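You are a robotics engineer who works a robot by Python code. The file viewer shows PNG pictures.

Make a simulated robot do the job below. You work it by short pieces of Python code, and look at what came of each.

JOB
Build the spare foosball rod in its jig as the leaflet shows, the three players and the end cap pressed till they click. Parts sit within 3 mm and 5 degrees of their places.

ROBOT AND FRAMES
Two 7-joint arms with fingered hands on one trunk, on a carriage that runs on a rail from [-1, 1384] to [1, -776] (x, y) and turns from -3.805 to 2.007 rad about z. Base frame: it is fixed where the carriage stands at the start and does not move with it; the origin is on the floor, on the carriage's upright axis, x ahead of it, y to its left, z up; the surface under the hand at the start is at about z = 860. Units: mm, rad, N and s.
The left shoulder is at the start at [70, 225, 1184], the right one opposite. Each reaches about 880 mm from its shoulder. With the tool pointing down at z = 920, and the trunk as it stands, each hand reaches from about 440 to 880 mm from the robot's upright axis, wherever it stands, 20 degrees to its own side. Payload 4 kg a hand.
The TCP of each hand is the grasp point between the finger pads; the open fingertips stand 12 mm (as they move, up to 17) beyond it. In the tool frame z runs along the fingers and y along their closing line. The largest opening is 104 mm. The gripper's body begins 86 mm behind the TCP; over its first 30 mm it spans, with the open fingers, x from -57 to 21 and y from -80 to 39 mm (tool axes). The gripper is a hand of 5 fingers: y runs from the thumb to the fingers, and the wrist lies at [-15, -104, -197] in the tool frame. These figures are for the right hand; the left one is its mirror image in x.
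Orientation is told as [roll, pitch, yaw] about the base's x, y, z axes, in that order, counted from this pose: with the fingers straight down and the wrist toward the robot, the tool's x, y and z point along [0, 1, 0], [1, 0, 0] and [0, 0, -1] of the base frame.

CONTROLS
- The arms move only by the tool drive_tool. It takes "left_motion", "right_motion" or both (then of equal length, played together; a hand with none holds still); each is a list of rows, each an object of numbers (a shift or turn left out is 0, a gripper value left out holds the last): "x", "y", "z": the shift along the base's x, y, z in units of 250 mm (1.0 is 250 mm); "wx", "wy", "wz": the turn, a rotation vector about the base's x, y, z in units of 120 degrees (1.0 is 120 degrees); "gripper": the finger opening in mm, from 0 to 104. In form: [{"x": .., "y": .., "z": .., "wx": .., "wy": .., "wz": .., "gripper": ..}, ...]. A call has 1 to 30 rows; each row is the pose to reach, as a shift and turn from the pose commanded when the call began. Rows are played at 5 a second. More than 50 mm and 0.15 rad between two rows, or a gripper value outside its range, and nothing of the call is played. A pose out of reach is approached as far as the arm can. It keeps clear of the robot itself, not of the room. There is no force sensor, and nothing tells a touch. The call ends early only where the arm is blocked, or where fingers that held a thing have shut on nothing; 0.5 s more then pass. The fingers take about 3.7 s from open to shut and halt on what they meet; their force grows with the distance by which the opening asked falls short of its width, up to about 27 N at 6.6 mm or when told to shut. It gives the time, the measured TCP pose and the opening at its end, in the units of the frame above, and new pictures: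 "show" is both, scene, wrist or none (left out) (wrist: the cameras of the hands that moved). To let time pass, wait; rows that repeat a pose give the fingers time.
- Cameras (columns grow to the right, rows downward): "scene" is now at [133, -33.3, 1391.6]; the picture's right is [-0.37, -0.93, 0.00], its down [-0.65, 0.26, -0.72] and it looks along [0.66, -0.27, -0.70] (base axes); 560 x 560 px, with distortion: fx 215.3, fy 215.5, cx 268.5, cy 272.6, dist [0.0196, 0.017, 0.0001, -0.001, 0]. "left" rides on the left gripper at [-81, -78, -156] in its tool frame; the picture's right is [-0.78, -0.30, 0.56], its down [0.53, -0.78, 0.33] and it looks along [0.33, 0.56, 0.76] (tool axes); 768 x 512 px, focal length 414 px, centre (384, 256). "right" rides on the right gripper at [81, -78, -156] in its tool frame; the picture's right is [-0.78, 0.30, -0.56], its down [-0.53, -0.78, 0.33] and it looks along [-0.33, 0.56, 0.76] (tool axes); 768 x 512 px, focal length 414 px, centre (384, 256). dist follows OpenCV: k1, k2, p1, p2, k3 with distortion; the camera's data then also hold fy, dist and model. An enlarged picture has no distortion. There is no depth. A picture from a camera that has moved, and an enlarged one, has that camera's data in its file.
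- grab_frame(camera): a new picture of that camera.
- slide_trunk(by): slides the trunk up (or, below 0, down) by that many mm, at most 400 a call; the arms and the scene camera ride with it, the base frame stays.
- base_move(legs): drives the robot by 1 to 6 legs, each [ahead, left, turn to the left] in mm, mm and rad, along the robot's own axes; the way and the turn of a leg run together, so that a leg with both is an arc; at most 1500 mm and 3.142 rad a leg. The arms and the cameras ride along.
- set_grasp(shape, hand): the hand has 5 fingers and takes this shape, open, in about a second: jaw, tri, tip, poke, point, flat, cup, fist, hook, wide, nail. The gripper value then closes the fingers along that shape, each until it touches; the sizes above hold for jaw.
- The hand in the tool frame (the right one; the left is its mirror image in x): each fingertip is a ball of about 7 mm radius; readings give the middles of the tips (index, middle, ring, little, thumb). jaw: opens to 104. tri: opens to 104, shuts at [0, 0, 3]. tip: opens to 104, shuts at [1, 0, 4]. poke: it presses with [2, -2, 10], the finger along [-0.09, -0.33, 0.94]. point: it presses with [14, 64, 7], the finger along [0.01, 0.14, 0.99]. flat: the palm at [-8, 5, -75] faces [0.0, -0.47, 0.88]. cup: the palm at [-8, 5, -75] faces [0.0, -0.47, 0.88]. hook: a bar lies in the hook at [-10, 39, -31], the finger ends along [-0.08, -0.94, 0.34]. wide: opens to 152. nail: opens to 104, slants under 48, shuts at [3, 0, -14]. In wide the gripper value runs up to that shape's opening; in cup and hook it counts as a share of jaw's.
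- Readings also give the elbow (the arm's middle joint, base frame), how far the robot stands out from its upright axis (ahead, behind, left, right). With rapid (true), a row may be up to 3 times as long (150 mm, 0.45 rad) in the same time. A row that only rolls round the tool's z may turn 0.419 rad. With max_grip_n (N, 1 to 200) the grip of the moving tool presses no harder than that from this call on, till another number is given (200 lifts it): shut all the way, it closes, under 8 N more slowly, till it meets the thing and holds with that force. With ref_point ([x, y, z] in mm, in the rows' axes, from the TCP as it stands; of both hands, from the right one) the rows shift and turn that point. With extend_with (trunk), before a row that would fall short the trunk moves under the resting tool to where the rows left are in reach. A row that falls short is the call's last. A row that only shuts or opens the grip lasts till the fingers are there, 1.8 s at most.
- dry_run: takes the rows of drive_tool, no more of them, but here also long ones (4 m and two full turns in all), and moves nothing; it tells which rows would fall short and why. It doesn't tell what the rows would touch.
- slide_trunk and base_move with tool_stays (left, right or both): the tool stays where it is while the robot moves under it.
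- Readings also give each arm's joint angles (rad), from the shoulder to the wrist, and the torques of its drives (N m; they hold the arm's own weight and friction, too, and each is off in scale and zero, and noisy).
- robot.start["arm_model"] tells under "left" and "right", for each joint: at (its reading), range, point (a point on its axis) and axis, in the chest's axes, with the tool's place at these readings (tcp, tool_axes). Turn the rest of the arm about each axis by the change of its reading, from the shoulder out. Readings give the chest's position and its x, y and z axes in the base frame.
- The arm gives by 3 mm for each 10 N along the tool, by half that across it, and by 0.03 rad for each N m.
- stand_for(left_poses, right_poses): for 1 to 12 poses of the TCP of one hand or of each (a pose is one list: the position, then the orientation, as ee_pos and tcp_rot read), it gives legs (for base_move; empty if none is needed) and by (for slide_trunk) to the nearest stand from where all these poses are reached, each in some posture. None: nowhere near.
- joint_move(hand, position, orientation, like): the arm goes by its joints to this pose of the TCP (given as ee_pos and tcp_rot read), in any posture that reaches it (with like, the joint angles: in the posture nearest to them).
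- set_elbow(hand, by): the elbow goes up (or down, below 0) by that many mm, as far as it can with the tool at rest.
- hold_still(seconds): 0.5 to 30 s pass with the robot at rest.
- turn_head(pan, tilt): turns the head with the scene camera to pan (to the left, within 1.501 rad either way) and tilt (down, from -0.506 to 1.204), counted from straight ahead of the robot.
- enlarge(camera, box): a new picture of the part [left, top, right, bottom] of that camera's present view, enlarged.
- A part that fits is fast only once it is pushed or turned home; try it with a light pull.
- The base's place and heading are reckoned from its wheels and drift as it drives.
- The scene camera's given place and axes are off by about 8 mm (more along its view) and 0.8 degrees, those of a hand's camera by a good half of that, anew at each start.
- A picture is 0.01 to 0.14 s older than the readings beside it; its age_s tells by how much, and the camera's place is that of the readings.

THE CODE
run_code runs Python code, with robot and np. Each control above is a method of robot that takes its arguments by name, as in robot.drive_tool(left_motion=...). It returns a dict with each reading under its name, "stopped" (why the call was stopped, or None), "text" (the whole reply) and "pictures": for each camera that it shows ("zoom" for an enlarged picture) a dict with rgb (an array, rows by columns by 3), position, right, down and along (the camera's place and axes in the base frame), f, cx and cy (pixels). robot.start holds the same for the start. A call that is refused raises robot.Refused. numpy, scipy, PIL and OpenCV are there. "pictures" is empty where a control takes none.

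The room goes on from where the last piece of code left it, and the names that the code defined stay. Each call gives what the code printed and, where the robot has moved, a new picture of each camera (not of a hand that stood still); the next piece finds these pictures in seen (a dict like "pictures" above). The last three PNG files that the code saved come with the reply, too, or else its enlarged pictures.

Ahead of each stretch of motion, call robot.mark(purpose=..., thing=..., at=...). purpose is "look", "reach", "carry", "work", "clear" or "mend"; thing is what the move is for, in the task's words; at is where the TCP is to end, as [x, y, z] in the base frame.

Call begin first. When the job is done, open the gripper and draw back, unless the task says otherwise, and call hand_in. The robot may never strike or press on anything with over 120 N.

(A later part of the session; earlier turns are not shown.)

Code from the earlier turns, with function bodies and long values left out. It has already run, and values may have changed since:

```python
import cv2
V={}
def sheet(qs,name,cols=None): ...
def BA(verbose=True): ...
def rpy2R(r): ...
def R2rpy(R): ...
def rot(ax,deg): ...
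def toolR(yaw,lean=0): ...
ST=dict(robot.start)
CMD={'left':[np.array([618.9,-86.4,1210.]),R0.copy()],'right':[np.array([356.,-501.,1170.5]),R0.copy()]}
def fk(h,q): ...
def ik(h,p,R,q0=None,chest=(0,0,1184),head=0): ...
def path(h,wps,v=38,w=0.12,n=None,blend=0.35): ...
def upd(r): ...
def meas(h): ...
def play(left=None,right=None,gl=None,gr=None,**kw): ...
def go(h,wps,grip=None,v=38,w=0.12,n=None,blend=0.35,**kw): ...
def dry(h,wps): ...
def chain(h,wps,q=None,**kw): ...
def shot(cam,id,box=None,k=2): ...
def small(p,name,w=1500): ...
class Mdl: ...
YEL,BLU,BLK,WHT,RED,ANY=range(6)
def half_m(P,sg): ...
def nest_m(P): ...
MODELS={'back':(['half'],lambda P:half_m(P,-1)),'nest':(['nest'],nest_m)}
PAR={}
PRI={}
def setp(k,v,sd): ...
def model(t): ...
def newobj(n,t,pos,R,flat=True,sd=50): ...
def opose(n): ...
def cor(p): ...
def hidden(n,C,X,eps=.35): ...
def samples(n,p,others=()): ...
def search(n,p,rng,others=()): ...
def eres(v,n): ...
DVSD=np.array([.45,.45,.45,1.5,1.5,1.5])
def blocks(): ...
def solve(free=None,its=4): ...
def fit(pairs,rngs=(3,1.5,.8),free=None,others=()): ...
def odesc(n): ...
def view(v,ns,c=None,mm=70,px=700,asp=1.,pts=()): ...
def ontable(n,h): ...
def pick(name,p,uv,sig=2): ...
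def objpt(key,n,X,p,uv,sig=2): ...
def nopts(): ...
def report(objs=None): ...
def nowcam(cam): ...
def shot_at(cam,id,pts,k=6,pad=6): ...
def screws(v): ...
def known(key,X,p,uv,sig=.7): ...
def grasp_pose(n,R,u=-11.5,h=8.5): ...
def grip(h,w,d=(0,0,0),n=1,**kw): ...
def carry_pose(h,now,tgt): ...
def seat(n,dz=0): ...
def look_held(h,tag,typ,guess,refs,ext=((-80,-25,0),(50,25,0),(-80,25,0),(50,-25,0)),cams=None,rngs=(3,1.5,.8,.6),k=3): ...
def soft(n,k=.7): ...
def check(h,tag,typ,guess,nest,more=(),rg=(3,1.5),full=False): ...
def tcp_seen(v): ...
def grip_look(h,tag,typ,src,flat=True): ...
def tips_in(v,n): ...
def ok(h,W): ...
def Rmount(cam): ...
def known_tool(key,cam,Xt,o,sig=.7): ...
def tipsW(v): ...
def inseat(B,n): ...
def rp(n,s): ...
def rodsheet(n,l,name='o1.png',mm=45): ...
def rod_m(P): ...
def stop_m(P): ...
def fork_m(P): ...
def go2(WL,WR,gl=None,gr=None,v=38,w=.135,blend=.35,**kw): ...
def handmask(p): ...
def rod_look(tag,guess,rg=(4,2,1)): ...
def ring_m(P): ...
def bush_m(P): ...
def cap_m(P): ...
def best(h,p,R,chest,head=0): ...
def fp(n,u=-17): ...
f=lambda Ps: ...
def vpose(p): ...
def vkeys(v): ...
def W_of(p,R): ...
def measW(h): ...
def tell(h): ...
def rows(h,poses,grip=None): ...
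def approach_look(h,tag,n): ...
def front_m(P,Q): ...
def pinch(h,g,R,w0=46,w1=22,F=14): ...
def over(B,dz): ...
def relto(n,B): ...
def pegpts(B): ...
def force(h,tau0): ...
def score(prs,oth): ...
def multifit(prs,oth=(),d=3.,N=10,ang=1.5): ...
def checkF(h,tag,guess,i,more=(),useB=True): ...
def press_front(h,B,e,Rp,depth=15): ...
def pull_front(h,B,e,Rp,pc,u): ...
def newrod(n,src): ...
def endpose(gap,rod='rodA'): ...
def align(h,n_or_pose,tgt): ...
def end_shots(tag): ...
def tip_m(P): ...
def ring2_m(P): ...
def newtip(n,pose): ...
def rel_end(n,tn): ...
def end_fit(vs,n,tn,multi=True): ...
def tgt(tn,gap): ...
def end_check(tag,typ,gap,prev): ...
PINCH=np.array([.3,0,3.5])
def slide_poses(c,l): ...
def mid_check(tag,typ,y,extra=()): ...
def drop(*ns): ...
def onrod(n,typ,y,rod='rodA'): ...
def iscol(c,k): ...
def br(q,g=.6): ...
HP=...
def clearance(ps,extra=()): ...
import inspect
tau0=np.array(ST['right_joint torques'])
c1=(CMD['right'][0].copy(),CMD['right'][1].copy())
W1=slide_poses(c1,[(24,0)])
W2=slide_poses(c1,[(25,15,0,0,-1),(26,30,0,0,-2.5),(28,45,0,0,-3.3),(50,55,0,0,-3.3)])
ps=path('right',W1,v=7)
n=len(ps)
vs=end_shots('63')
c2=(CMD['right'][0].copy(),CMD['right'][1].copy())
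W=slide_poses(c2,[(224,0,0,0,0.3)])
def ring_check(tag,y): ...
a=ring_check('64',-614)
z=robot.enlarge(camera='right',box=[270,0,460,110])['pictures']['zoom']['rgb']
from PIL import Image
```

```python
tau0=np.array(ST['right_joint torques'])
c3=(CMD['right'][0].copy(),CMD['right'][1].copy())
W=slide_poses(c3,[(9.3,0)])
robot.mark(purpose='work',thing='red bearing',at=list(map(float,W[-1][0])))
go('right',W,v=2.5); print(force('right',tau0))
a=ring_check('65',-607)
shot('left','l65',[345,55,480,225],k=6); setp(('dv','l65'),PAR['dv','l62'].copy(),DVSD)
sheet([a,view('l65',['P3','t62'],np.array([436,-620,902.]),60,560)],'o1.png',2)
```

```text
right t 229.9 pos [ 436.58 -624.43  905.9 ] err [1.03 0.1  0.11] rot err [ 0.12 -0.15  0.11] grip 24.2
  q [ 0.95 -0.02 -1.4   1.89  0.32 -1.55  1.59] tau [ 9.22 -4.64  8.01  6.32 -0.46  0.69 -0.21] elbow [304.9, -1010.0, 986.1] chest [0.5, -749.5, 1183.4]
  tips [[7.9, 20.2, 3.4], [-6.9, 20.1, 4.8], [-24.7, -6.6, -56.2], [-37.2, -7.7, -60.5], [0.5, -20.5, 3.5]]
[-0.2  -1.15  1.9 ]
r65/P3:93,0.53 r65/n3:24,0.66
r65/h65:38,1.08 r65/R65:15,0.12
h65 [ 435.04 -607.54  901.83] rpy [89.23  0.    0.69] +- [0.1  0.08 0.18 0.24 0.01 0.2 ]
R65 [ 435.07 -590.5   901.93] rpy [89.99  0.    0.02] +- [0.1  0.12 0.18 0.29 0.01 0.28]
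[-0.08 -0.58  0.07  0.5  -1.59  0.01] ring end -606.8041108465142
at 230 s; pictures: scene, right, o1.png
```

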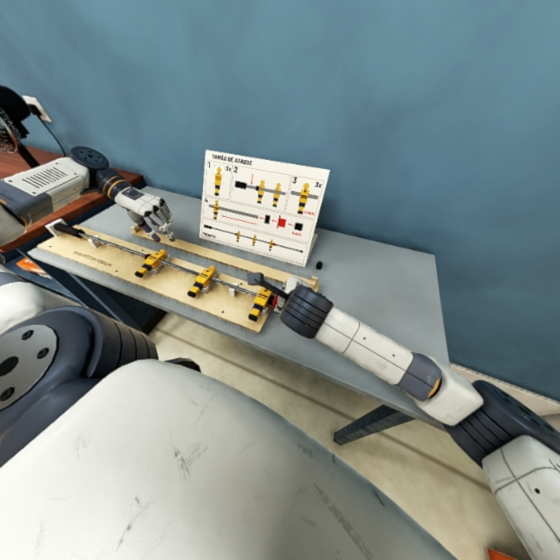

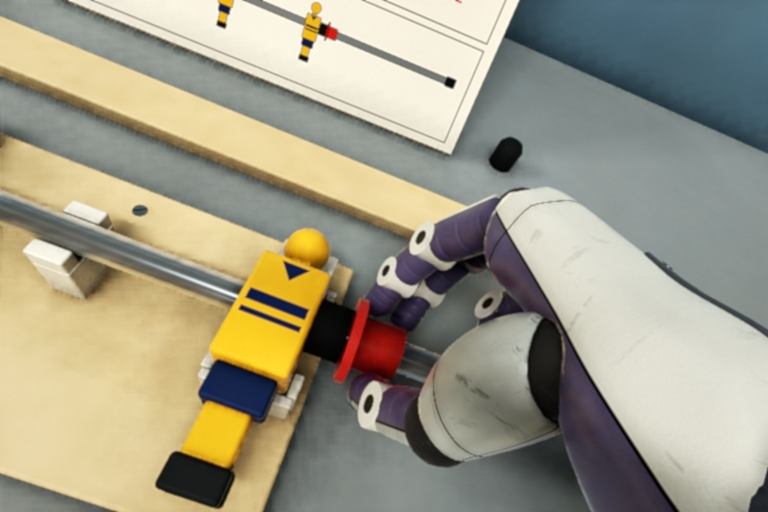

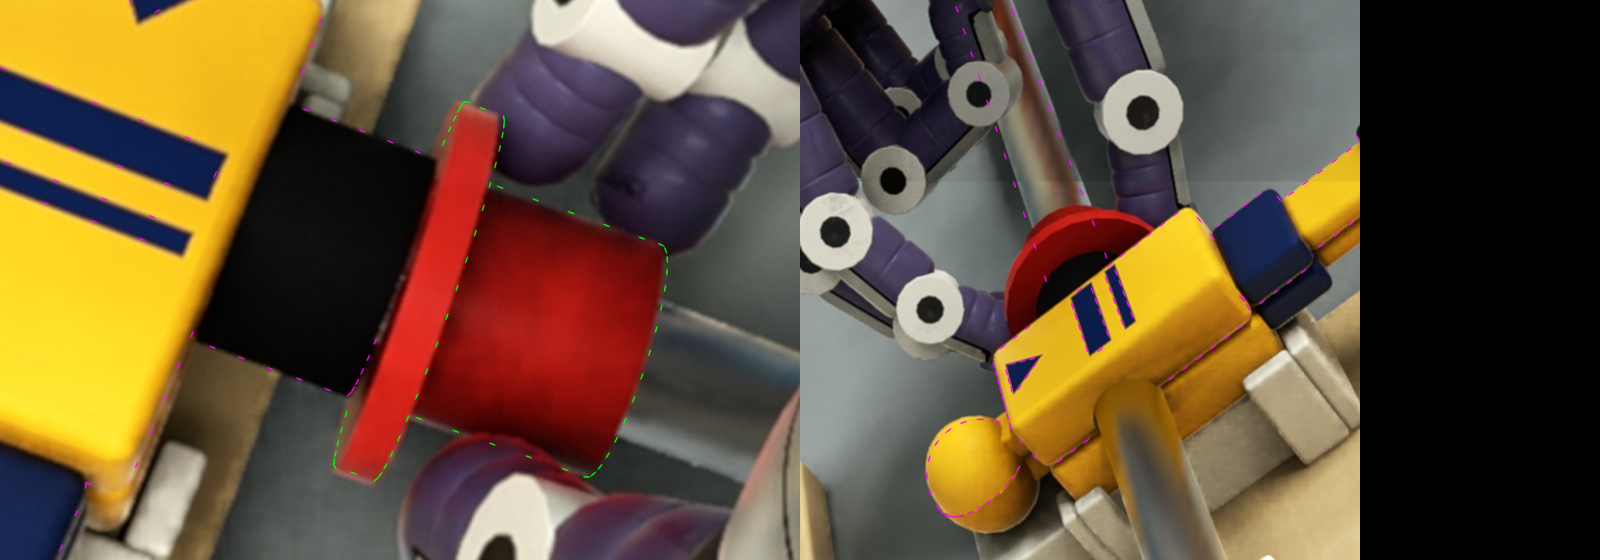

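```python
shot('right','r65c',[446,110,566,200],k=6); setp(('dv','r65c'),PAR['dv','r65'].copy(),DVSD)
print(MODELS['cap'][0], [ (k,PAR['sh',k]) for k in MODELS['cap'][0]])
odesc('cap0')
# leaflet as a slab: edge line and all with y>-641 behind the front plane
A_=np.array([633,862.]); B_=np.array([779,1125.]); u_=(B_-A_)/np.linalg.norm(B_-A_); n_=np.array([-u_[1],u_[0]])
def leafdist(X,r):
    f=(X[:,[0,2]]-A_)@n_; s=-641-X[:,1]
    return np.where((f>0)&(s>0),np.hypot(f,s),np.maximum(f,s))-r
def HPo(w):
    H=HP.copy(); d=(w-20)/2; H[0:2,1]+=d; H[2,1]-=d; H[3:5,1]+=d*.5
    return np.vstack([H,[[8,30+d*.8,-13,9],[-9,30+d*.8,-13,9],[-27,31,-45,10],[-45,28,-55,10],[-27,28,-75,12]]])
for yaw in (90,100,110,120,130,140,150):
    for lean in (-20,-25,-30):
        R=toolR(yaw,lean); g=np.array([648.9,-683.2,859.4+13])-R@PINCH; H=HPo(34); X=g+H[:,:3]@R.T; d=leafdist(X,H[:,3])
        print(yaw,lean,'leaf',np.round(d.min()),d.argmin(),end='  '); ok('right',[(CMD['right'][0]+[0,-10,50],CMD['right'][1]),(g+[-30,-30,70],R),(g,R)])
```

```text
['cap'] [('cap', array([10.21, 23.2 ,  4.76]))]
cap0 [ 648.88 -683.42  859.12] rpy [ 0.  0. -0.] +- [0.19 0.19 0.13 0.   0.   0.01]
90 -20 leaf -2.0 16  every row is in reach
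90 -25 leaf -2.0 16  every row is in reach
90 -30 leaf -2.0 16  every row is in reach
100 -20 leaf -2.0 16  every row is in reach
100 -25 leaf -1.0 16  every row is in reach
100 -30 leaf 0.0 16  every row is in reach
110 -20 leaf 2.0 16  every row is in reach
110 -25 leaf 4.0 16  every row is in reach
110 -30 leaf 5.0 16  every row is in reach
120 -20 leaf 8.0 16  right hand would fall short: row 3 (row 3: the arm is stretched; short by 10.0 mm and 0.0 rad; the last pose is in reach with the trunk moved by -50.0 mm; with extend_with the robot looks for a place from which the rows are in reach)
120 -25 leaf 9.0 1  every row is in reach
120 -30 leaf 9.0 1  every row is in reach
130 -20 leaf 10.0 1  right hand would fall short: row 3 (row 3: the arm would meet the robot's body; short by 45.0 mm and 0.0 rad; no clear posture reaches the last pose from here; it does with the tool turned by [-0.035, -0.506, -0.122] rad about the base axes; with extend_with the robot looks for a place from which the rows are in reach)
130 -25 leaf 10.0 1  right hand would fall short: row 3 (row 3: the arm is stretched; short by 20.0 mm and 0.0 rad; the last pose is in reach with the trunk moved by -100.0 mm; with extend_with the robot looks for a place from which the rows are in reach)
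130 -30 leaf 11.0 1  every row is in reach
140 -20 leaf 12.0 1  right hand would fall short: row 3 (row 3: the arm is stretched; short by 82.0 mm and 0.0 rad; no clear posture reaches the last pose from here; it does with the tool turned by [0.052, -0.506, -0.122] rad about the base axes; with extend_with the robot looks for a place from which the rows are in reach)
140 -25 leaf 13.0 1  right hand would fall short: row 3 (row 3: the arm is stretched; short by 57.0 mm and 0.0 rad; no clear posture reaches the last pose from here; it does with the tool turned by [0.07, -0.489, -0.157] rad about the base axes; with extend_with the robot looks for a place from which the rows are in reach)
140 -30 leaf 13.0 1  right hand would fall short: row 3 (row 3: the arm is stretched; short by 31.0 mm and 0.0 rad; no clear posture reaches the last pose from here; it does with the tool turned by [-0.297, -0.349, -0.262] rad about the base axes; with extend_with the robot looks for a place from which the rows are in reach)
150 -20 leaf 15.0 1  right hand would fall short: row 2, 3 (row 2: the arm is stretched; short by 14.0 mm and 0.175 rad; no clear posture reaches the last pose from here; with extend_with the robot looks for a place from which the rows are in reach)
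150 -25 leaf 16.0 1  right hand would fall short: row 2, 3 (row 2: the arm is stretched; short by 6.0 mm and 0.087 rad; no clear posture reaches the last pose from here; it does with the tool turned by [0.157, -0.471, -0.157] rad about the base axes; with extend_with the robot looks for a place from which the rows are in reach)
150 -30 leaf 16.0 1  right hand would fall short: row 3 (row 3: joint 2 at its end (1 is at the shoulder); short by 77.0 mm and 0.0 rad; no clear posture reaches the last pose from here; it does with the tool turned by [0.157, -0.471, -0.192] rad about the base axes; with extend_with the robot looks for a place from which the rows are in reach)
at 230 s; pictures: scene, 856_zoom.png, 857_zoom.png
```

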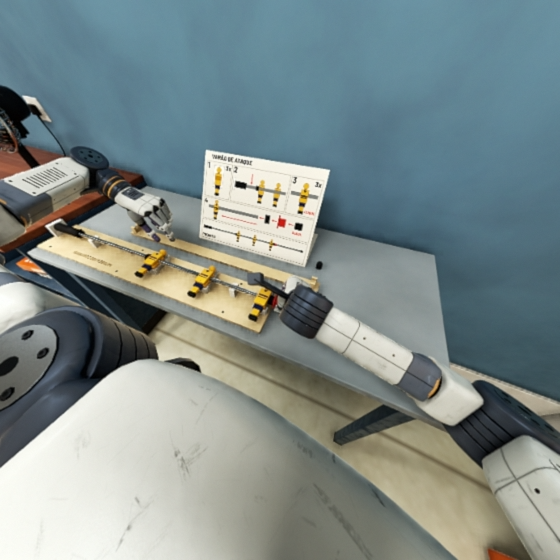

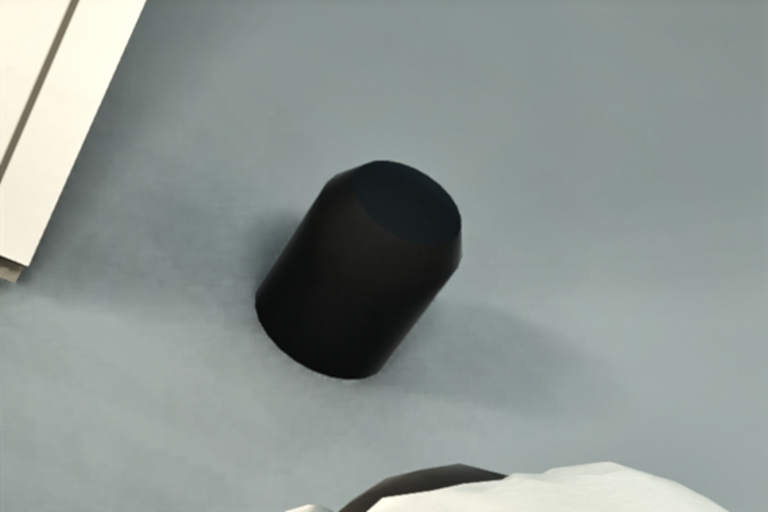

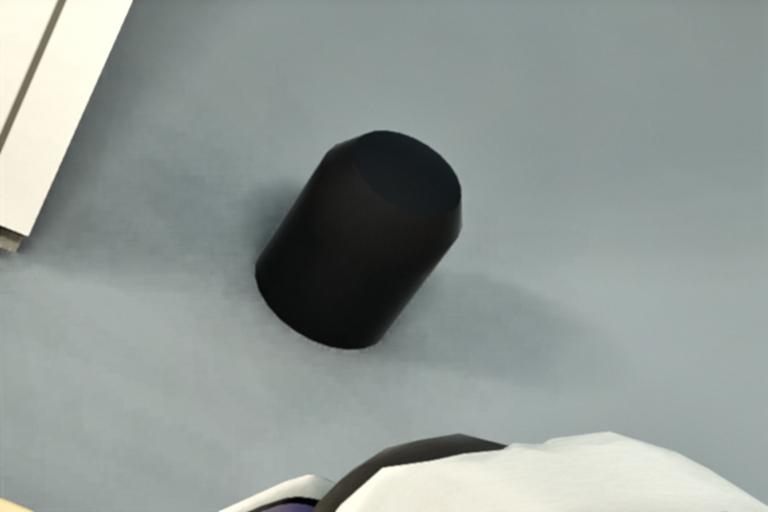

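```python
def cap2_m(P):
    R,Hc,H,r=P; m=Mdl(); m.cyl((0,0),R,0,Hc,0,7,0,BLK); m.cyl((0,0),r,Hc,H,0,0,0,BLK)
    m.rim([0,0,0],R,-1,.2,30,BLK); m.rim([0,0,Hc],R,1,.2,30,BLK); m.rim([0,0,H],r,1,.2,24,BLK); return m
print(PRI['sh','cap'])
MODELS['cap2']=(['cap2'],cap2_m); setp(('sh','cap2'),np.array([10.3,18.,22.3,7.9]),np.array([.5,1.5,1.5,1.]))
newobj('cap1','cap2',*opose('cap0')); PRI['ob','cap1'][1][5]=.01
cv=[v for v in ('l35c','r42c','r64c','r65c') if v in V]
fit([(v,'cap1') for v in cv],(2,1.2,.8,.5),[('ob','cap1'),('sh','cap2')]+[('dv',v) for v in cv]); odesc('cap1'); print(PAR['sh','cap2'],[PAR['dv',v] for v in cv])
pts=[np.r_[633,-641,862,1],np.r_[633+u_[0]*40,-641,862+u_[1]*40,1]]
sheet([br(view(v,['cap1'],mm=20,px=400)) for v in cv]+[view('r64c',['cap1'],np.array([640,-660,870.]),mm=45,px=400,pts=pts)],'o1.png',3)
```

```text
(array([ 9.5, 21. ,  2. ]), array([1.5, 1.5, 1.5]))
l35c/cap1:41,0.30 r42c/cap1:46,0.15 r64c/cap1:48,0.15 r65c/cap1:48,0.15
cap1 [ 649.18 -683.44  858.56] rpy [0. 0. 0.] +- [0.17 0.15 0.19 0.   0.   0.01]
[10.38 19.49 23.04  8.09] [array([-0.15, -0.18, -0.15,  0.1 , -0.36, -0.77]), array([-0.06, -0.16, -0.14,  0.6 , -0.12, -0.29]), array([-0.18, -1.44, -0.68,  1.09, -1.05, -0.03]), array([-0.18, -0.57,  0.08,  0.47, -1.98, -0.06])]
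at 230 s; pictures: o1.png
```

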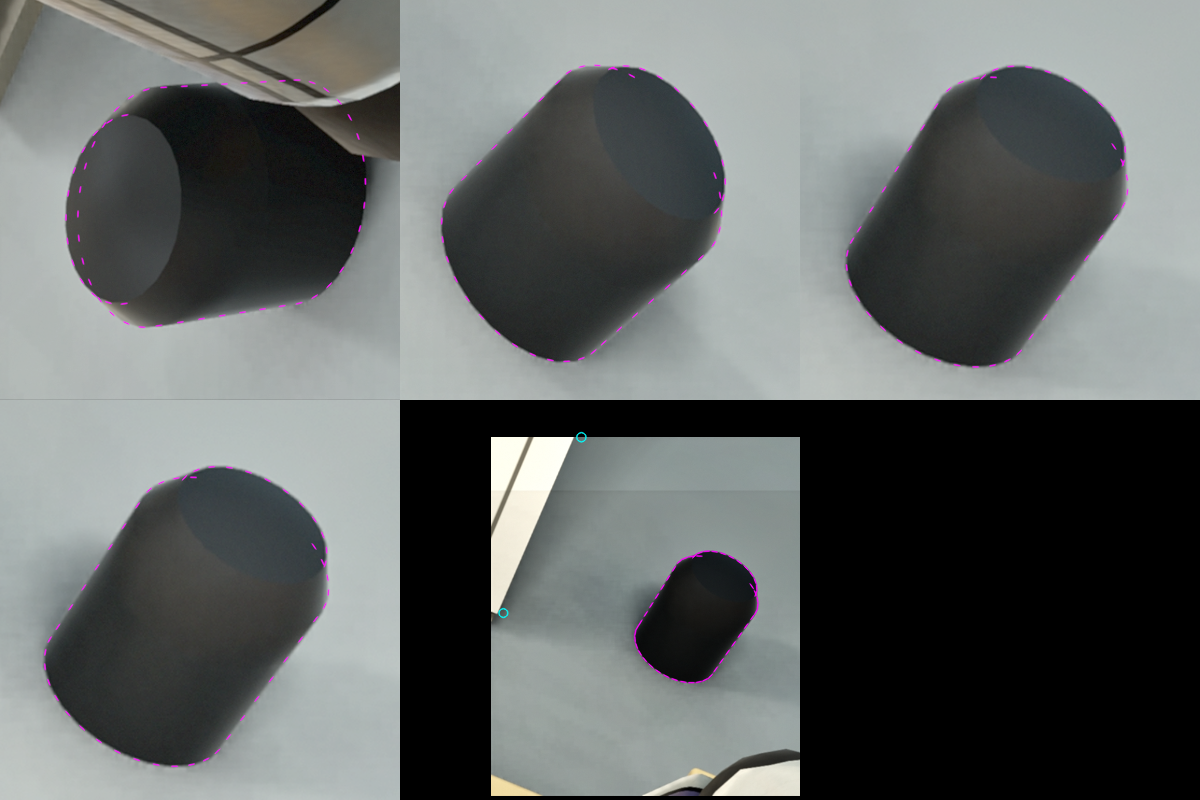

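```python
Rc=toolR(116,-23); gc=np.array([649.1,-683.4,859.2+13.0])-Rc@PINCH
p0,R0_=CMD['right'][0].copy(),CMD['right'][1].copy()
pre=gc-Rc[:,2]*36+[0,-4,0]
W=[(p0+[0,-16,48],R0_),(pre+[-35,-12,28],toolR(100,-17)),(pre,Rc)]
if ok('right',W+[(gc,Rc)]):
    robot.mark(purpose='clear',thing='red bearing',at=list(map(float,W[0][0])))
    play(right=[(p0+[0,1,0],R0_),(p0+[0,-2,0],R0_)],gr=[25,32])
    ps=path('right',W,v=24,w=0.125)
    H=HPo(32); print('leaflet',np.round([leafdist(p+H[:,:3]@R.T,H[:,3]).min() for p,R in ps]))
    robot.mark(purpose='reach',thing='end cap',at=list(map(float,gc)))
    play(right=ps,gr=32)
    err=approach_look('right','66','cap1')
    shot_at('scene','s66',[(600,-760,860),(700,-600,1000),(420,-560,900),(420,-660,900)]); setp(('dv','s66'),PAR['dv','s62'].copy(),DVSD)
    sheet([view('s66',['cap1'],np.array([645,-670,900.]),mm=80,px=700),view('s66',['P3','h65','R65'],np.array([436,-605,902.]),mm=45,px=700)],'o2.png',2)
```

```text
every row is in reach
right t 230.8 pos [ 435.48 -626.23  906.8 ] err [-0.07  0.3   1.01] rot err [ 0.18 -0.15  0.23] grip 30.8
  q [ 0.94 -0.02 -1.4   1.89  0.32 -1.54  1.58] tau [ 9.67 -3.69  7.88  5.52 -0.6   0.32 -0.21] elbow [300.2, -1009.8, 988.1] chest [0.5, -749.5, 1183.4]
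  tips [[8.7, 24.4, 4.6], [-7.3, 22.5, 4.1], [-24.7, -6.6, -56.2], [-37.2, -7.7, -60.5], [-0.2, -24.2, 2.7]]
leaflet [163. 171. 180. 175. 166. 156. 148. 139. 131. 122. 114. 106.  98.  91.  84.  78.  72.  66.  56.  42.  32.  27.]
right t 235.7 pos [ 636.43 -692.5   908.8 ] err [0.95 1.54 0.12] rot err [-0.04 -0.18 -0.05] grip 29.5
  q [ 1.34 -0.11 -1.38  0.75  1.89 -1.11 -1.67] tau [14.55 -1.73  7.65  3.12  0.36  0.39 -0.14] elbow [359.4, -992.8, 1112.7] chest [0.4, -749.4, 1183.9]
  tips [[8.9, 23.3, 5.6], [-7.3, 22.5, 4.1], [-24.7, -6.6, -56.2], [-37.2, -7.7, -60.5], [-0.2, -24.2, 2.7]]
r66/cap1:23,0.14
r66/cap1:23,0.12
cap1 [ 649.24 -683.25  858.68] rpy [0. 0. 0.] +- [0.24 0.25 0.24 0.   0.   0.01]
[-0.27  0.53 -0.33 -1.52 -0.75 -0.01] err [-1.23  0.24  0.16] stand [-0.26 -0.25  0.84]
at 236 s; pictures: scene, right, o1.png, o2.png
```

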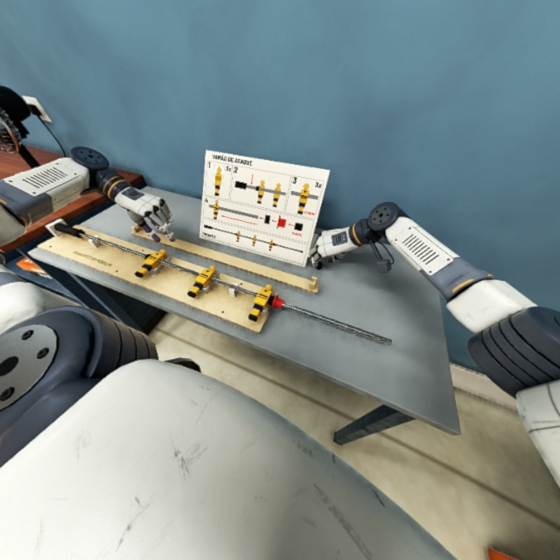

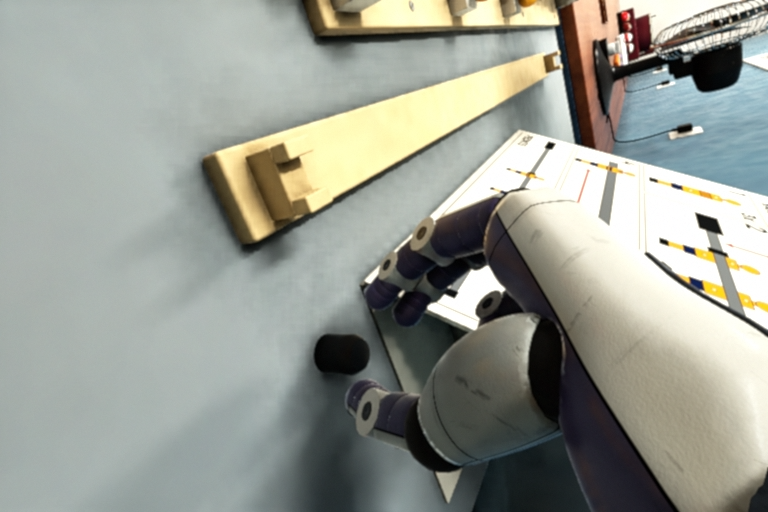

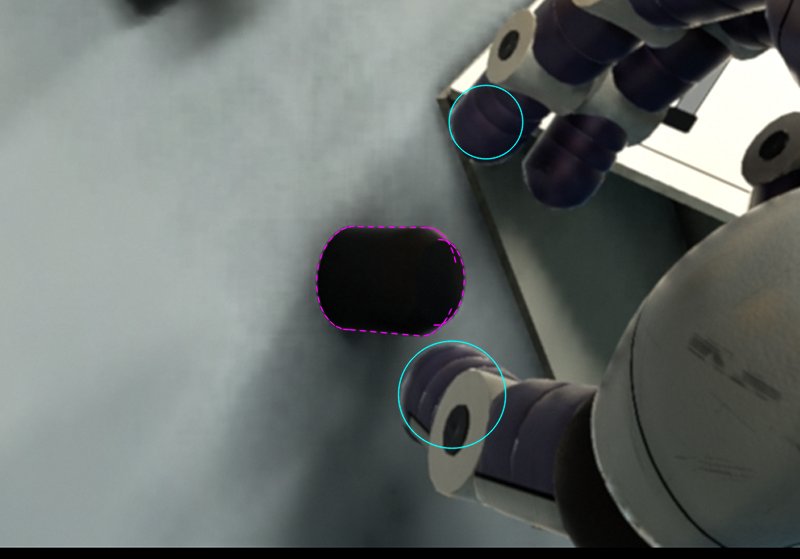

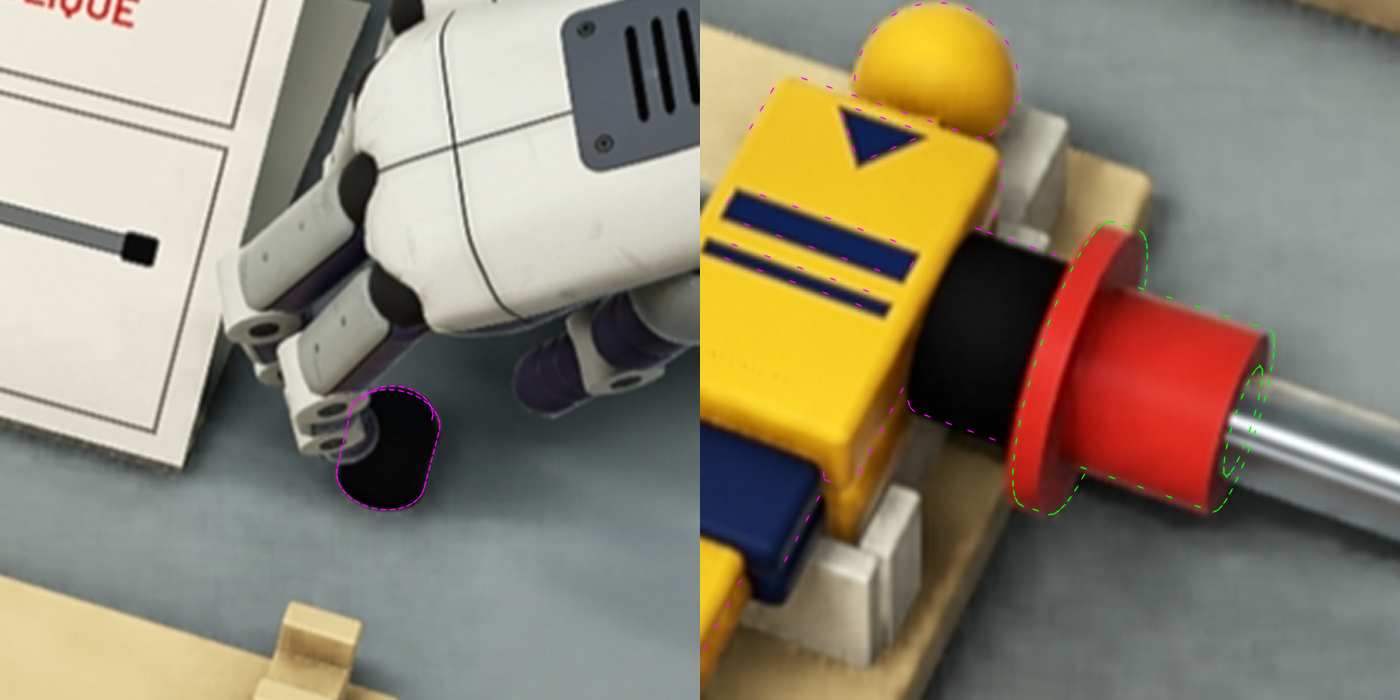

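```python
p,R=tcp_seen('r66'); H=HPo(30); X=p+H[:,:3]@R.T; pts=[np.r_[x,r] for x,r in zip(X,H[:,3]) if r<17]
Xg=gc+H[:,:3]@Rc.T; print(np.round(np.c_[H,Xg,leafdist(Xg,H[:,3])]))
shot('right','r66w',[200,130,584,386],k=2); setp(('dv','r66w'),PAR['dv','r66'].copy(),DVSD)
sheet([view('s66',['cap1'],np.array([645,-670,900.]),mm=80,px=700,pts=pts),view('r66w',['cap1'],np.array([635,-670,930.]),mm=80,px=700,pts=pts)],'o2.png',2)
```

```text
[[   8.   22.    4.    8.  633. -667.  869.   18.]
 [  -9.   22.    4.    8.  647. -660.  875.   11.]
 [   0.  -21.    2.    9.  658. -702.  874.   52.]
 [   8.   40.  -35.   10.  611. -657.  905.   33.]
 [  -9.   40.  -35.   10.  626. -650.  911.   22.]
 [ -26.   25.  -42.   10.  644. -658.  924.   17.]
 [ -42.   15.  -52.   10.  658. -662.  940.   17.]
 [ -46.   20.  -85.   14.  648. -662.  972.   32.]
 [ -44.  -20. -110.   16.  655. -703.  994.   61.]
 [   8.   25.  -80.   16.  602. -678.  946.   61.]
 [   0.  -45.  -65.   26.  645. -735.  935.   72.]
 [   0.  -60. -120.   30.  632. -758.  986.  102.]
 [ -15. -104. -197.   55.  637. -805. 1063.  134.]
 [ -15.  -75. -160.   42.  637. -773. 1029.  111.]
 [  81.  -78. -156.   26.  561. -813.  987.  187.]
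 [   8.   34.  -13.    9.  622. -659.  884.   18.]
 [  -9.   34.  -13.    9.  636. -652.  891.    7.]
 [ -27.   31.  -45.   10.  641. -653.  928.   17.]
 [ -45.   28.  -55.   10.  654. -650.  944.   13.]
 [ -27.   28.  -75.   12.  632. -661.  955.   38.]]
at 236 s; pictures: o2.png
```

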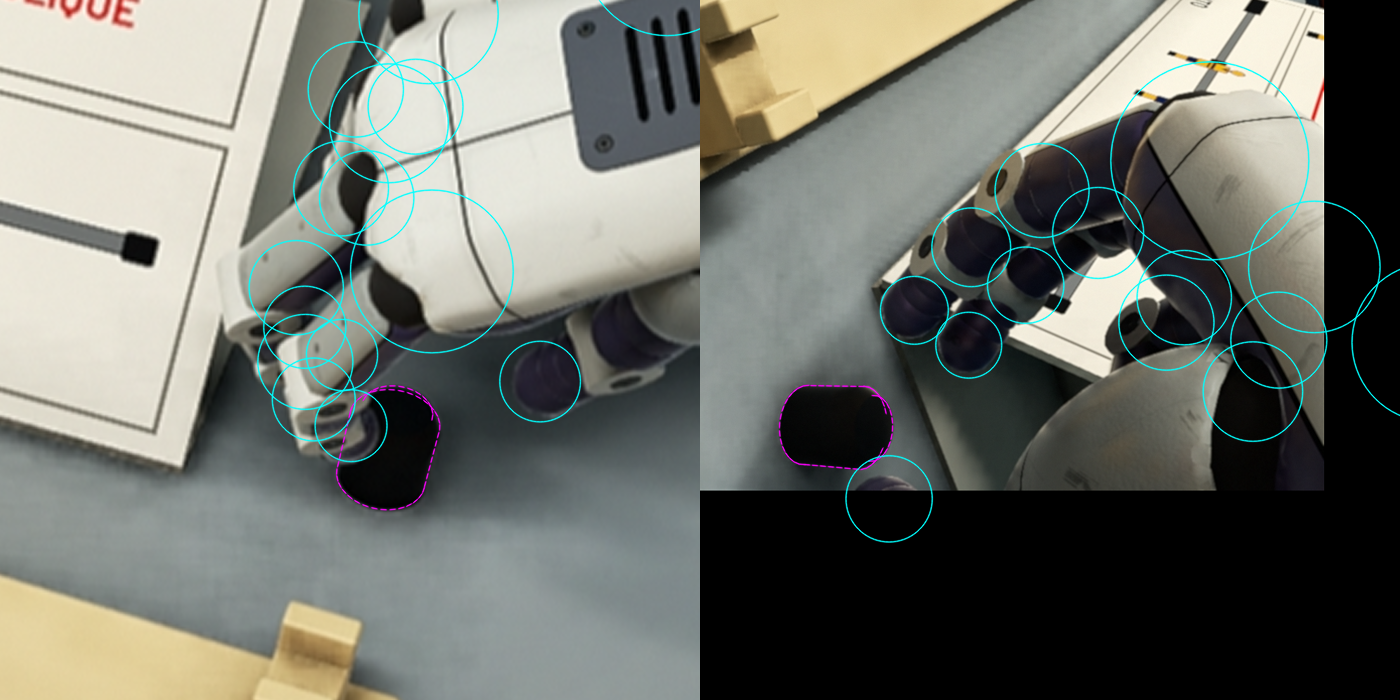

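```python
g=gc-np.array([-1.7,-0.5,0.1])
robot.mark(purpose='reach',thing='end cap',at=list(map(float,g)))
ps=path('right',[(g-Rc[:,2]*14+[0,-1,0],Rc),(g,Rc)],v=9); n=len(ps)
play(right=ps+[ps[-1]],gr=[32]*n+[9],max_grip_n=10)
err=approach_look('right','67','cap1')
shot_at('scene','s67',[(600,-760,860),(700,-600,1000)]); setp(('dv','s67'),PAR['dv','s62'].copy(),DVSD)
p,R=tcp_seen('r67'); print((p+V['r67']['tips'][[0,1,4]]@R.T-opose('cap1')[0]))
sheet([view('s67',['cap1'],np.array([645,-670,900.]),mm=80,px=700)],'o2.png',1)
```

```text
right t 238.7 pos [ 649.68 -683.    876.1 ] err [-0.13  0.38  0.66] rot err [-0.04 -0.18 -0.16] grip 14.7
  q [ 1.32 -0.24 -1.42  0.49  1.96 -1.11 -1.83] tau [14.38 -1.77  4.51  3.02  0.29  0.01 -0.11] elbow [354.9, -949.5, 1106.8] chest [1.4, -748.9, 1184.6]
  tips [[9.6, 14.7, 3.4], [-8.6, 12.4, 4.4], [-25.2, -6.4, -61.3], [-36.7, -8.3, -66.8], [-0.1, -14.4, 3.1]]
r67/cap1:8,0.17
r67/cap1:9,0.16
cap1 [ 649.2  -683.16  858.79] rpy [0. 0. 0.] +- [0.23 0.25 0.24 0.   0.   0.01]
[-0.88  0.25 -0.14 -0.6  -1.85  0.39] err [-0.92 -0.23 -0.25] stand [-0.26 -0.25  0.88]
[[-13.43   9.51   9.46]
 [  3.    14.91  15.67]
 [  7.14 -12.85  13.64]]
at 239 s; pictures: scene, right, o1.png, o2.png
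```

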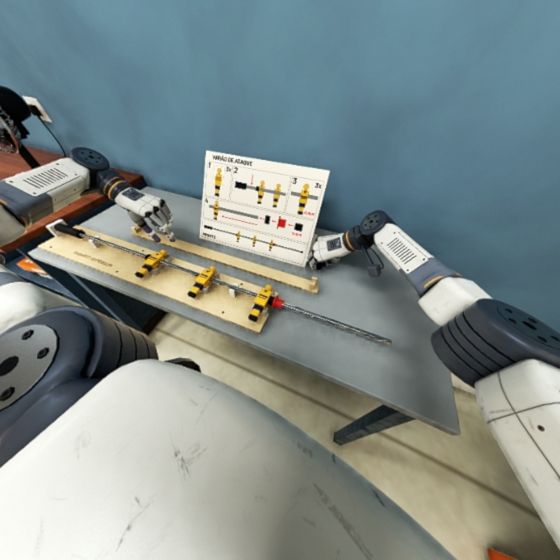

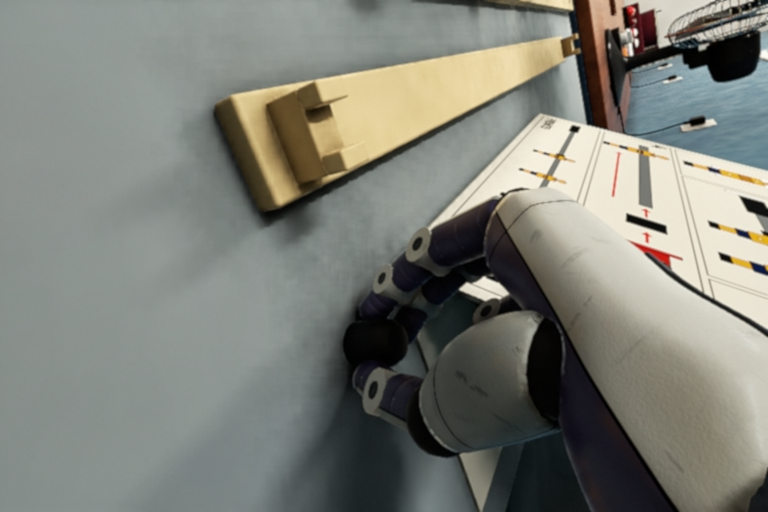

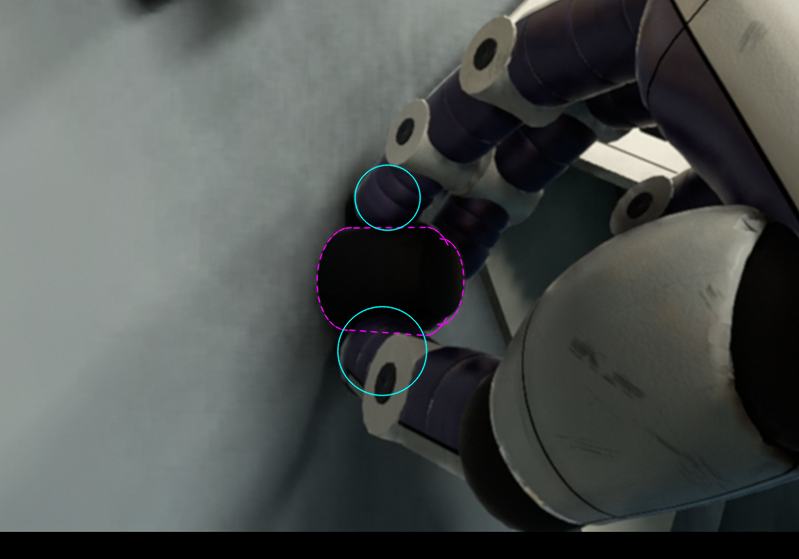

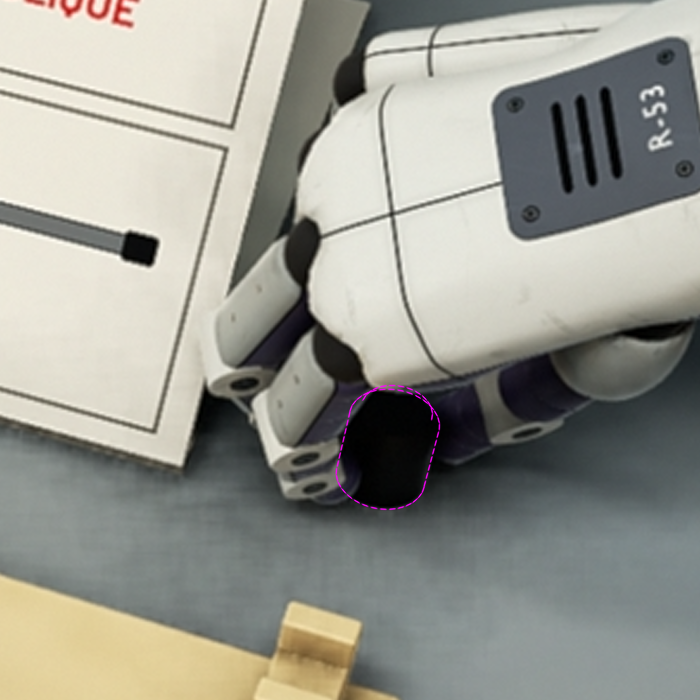

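```python
p,R=tcp_seen('r67'); capT=R.T@(opose('cap1')[0]-p); print(capT)
Rf=toolR(0,67); fin=tgt('t62',8)[0]-Rf@capT
g=CMD['right'][0].copy()
W=[(g-Rc[:,2]*45+[0,-4,0],Rc),((590,-790,955),toolR(75,5)),((460,-945,940),toolR(8,58)),(fin+[0,-18,2],Rf),(fin,Rf)]
ps=path('right',W,v=24,w=0.125); print(len(ps)); clearance(ps)
if len(ps)>30: ps=path('right',W,v=24,w=0.125,n=30)
if ok('right',ps):
    robot.mark(purpose='carry',thing='end cap',at=list(map(float,fin)))
    play(right=ps)
    end_check('68','cap2',8,'62')
```

```text
[ 6.    0.33 15.27]
26
table [ 7. 22. 40. 48. 54. 60. 66. 72. 76. 78. 79. 80. 79. 77. 76. 74. 73. 71. 69. 67. 65. 62. 46. 21. 14. 13.] 
rod [121. 126. 133. 138. 144. 152. 153. 149. 145. 139. 130. 119. 108.  96.  85.  74.  63.  53.  44.  40.  40.  43.  39.  33.  21.  15.]
every row is in reach
right t 244.3 pos [ 434.39 -924.87  901.9 ] err [-1.43  2.27  0.08] rot err [-0.02 -0.06 -0.01] grip 15.0
  q [ 0.79  1.1  -1.33  1.97  2.44 -0.17 -0.12] tau [ 8.43  6.94  8.63  4.95 -0.09  0.1  -0.18] elbow [89.2, -1294.5, 1066.6] chest [1.8, -748.1, 1185.8]
  tips [[9.6, 14.7, 3.4], [-8.7, 13.2, 3.3], [-24.9, -4.4, -65.9], [-36.5, -6.4, -70.1], [-1.5, -14.9, 1.8]]
l68/P3:118,0.39 l68/n3:19,0.68 s68/P3:112,0.31 s68/n3:22,0.88
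r68/h68:43,0.48 r68/t68:42,0.40 s68/h68:41,0.14 s68/t68:70,0.10 l68/h68:27,0.40 l68/t68:73,0.40
r68/t68:42,0.41 s68/t68:70,0.10 l68/t68:73,0.41
scores [92. 92. 92. 92. 91. 92. 92.]
r68/h68:39,0.42 r68/t68:41,0.26 s68/h68:41,0.12 s68/t68:70,0.12 l68/h68:26,0.36 l68/t68:71,0.39
h68 gap 6.27  off x 0.29 z -0.52  tail tilt x 3.3 z 3.1 deg tip [ 435.27 -902.92  901.8 ] sd [0.21 0.24 0.26 0.66 0.01 0.46]
at 244 s; pictures: scene, right, o1.png
```

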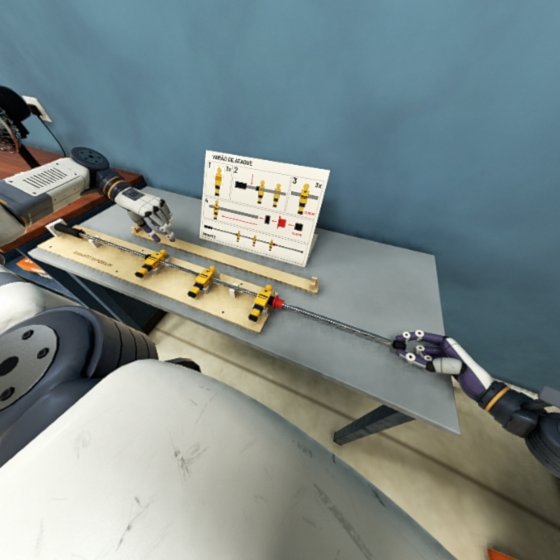

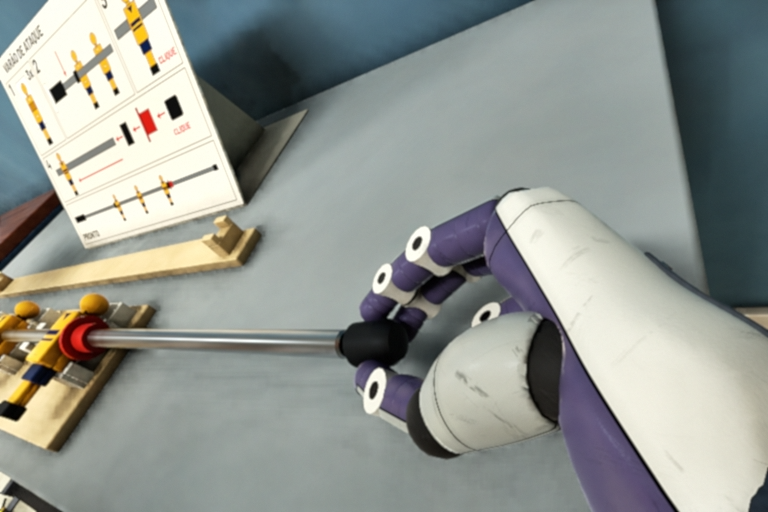

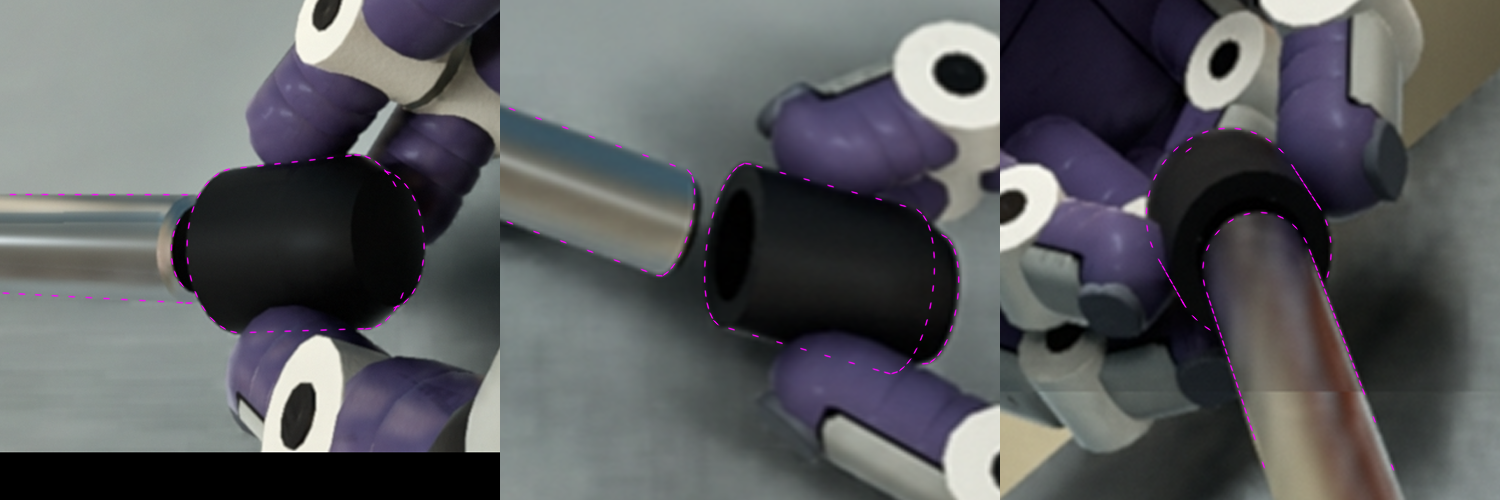

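```python
c=align('right','h68',tgt('t68',2.3)); c=(c[0]+np.array([-.8,1.3,0]),c[1])
clearance([c]+slide_poses(c,[(20,0)]))
robot.mark(purpose='carry',thing='end cap',at=list(map(float,c[0])))
go('right',[c],v=5,w=0.04)
end_check('69','cap2',2.5,'68')
```

```text
table [10. 10.] 
rod [11.  1.]
right t 245.2 pos [ 433.89 -920.07  902.3 ] err [0.17 1.79 0.93] rot err [ 0.12 -0.03  0.21] grip 15.6
  q [ 0.65  1.09 -1.23  1.99  2.48 -0.13 -0.16] tau [ 7.84  7.42  8.67  5.17 -0.01 -0.23 -0.19] elbow [77.1, -1290.7, 1050.8] chest [1.9, -748.2, 1185.8]
  tips [[9.6, 14.7, 3.4], [-8.7, 13.2, 3.3], [-24.9, -4.4, -65.9], [-36.5, -6.4, -70.1], [-1.5, -14.9, 1.8]]
l69/P3:119,0.33 l69/n3:20,0.93 s69/P3:112,0.30 s69/n3:21,1.12
r69/h69:42,0.26 r69/t69:40,0.30 s69/h69:33,0.17 s69/t69:71,0.07 l69/h69:34,0.91 l69/t69:72,0.51
r69/t69:40,0.30 s69/t69:71,0.08 l69/t69:73,0.52
scores [89. 89. 89. 89. 89. 89. 89.]
r69/h69:39,0.27 r69/t69:40,0.17 s69/h69:33,0.16 s69/t69:71,0.07 l69/h69:32,0.70 l69/t69:72,0.49
h69 gap 1.05  off x -1.36 z 0.76  tail tilt x 1.6 z -0.9 deg tip [ 435.3  -903.08  901.69] sd [0.22 0.25 0.28 0.75 0.01 0.5 ]
at 245 s; pictures: scene, right, o1.png
```

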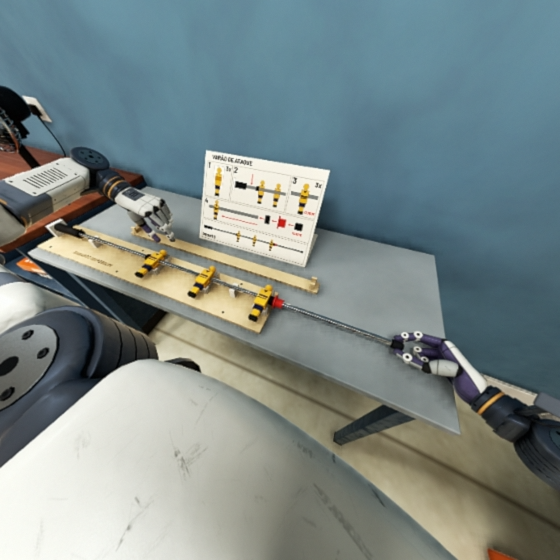

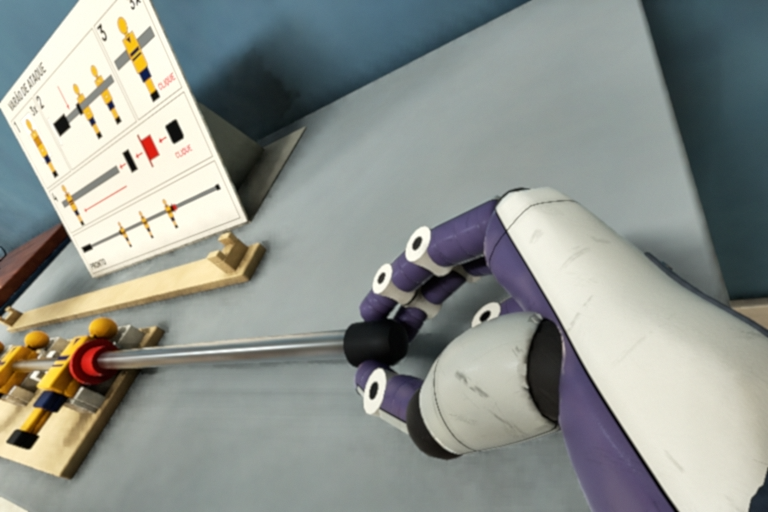

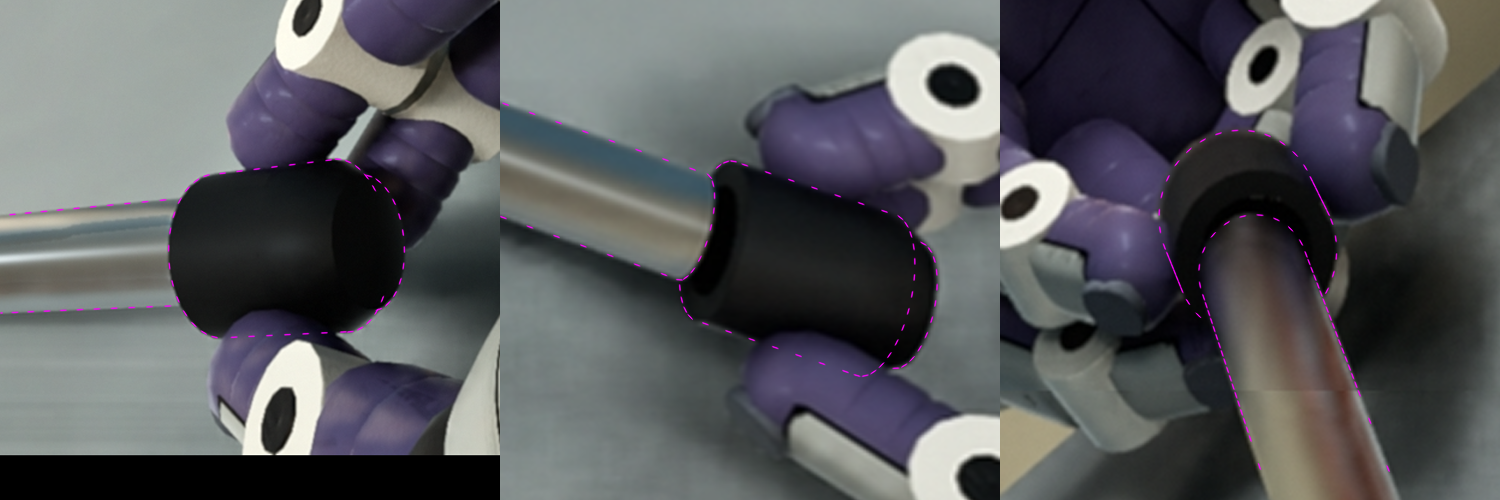

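```python
tau0=np.array(ST['right_joint torques'])
c0=(CMD['right'][0]+np.array([1.4,0,-0.4]),CMD['right'][1].copy())
ps=slide_poses(c0,[(0,0),(1,0),(3,0),(6,0),(10,0),(13,0),(15,0)])
robot.mark(purpose='work',thing='end cap',at=list(map(float,ps[-1][0])))
play(right=ps)
print(force('right',tau0))
end_check('70','cap2',-12,'69')
```

```text
right t 247.1 pos [ 435.67 -904.77  901.  ] err [0.57 2.09 0.04] rot err [ 0.12 -0.03  0.21] grip 15.7
  q [ 0.71  1.06 -1.3   2.    2.46 -0.08 -0.13] tau [ 8.3   7.51  8.11  5.75 -0.08  0.08 -0.16] elbow [89.0, -1292.0, 1051.0] chest [1.6, -748.3, 1185.8]
  tips [[9.6, 14.7, 3.4], [-8.7, 13.2, 3.3], [-24.9, -4.4, -65.9], [-36.5, -6.4, -70.1], [-1.5, -14.9, 1.8]]
[-0.91 -0.14  0.65]
l70/P3:119,0.38 l70/n3:20,0.56 s70/P3:113,0.30 s70/n3:20,1.05
r70/h70:42,0.25 r70/t70:34,0.29 s70/h70:34,0.13 s70/t70:52,0.09 l70/h70:30,0.85 l70/t70:55,0.39
r70/t70:34,0.28 s70/t70:52,0.08 l70/t70:54,0.38
scores [86. 86. 86. 86. 86. 86. 86.]
r70/h70:40,0.25 r70/t70:34,0.25 s70/h70:34,0.10 s70/t70:52,0.10 l70/h70:30,0.67 l70/t70:53,0.33
h70 gap -12.50  off x 0.29 z -0.12  tail tilt x 1.0 z -0.6 deg tip [ 435.68 -903.08  901.7 ] sd [0.23 0.24 0.31 0.87 0.01 0.57]
at 247 s; pictures: scene, right, o1.png
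```

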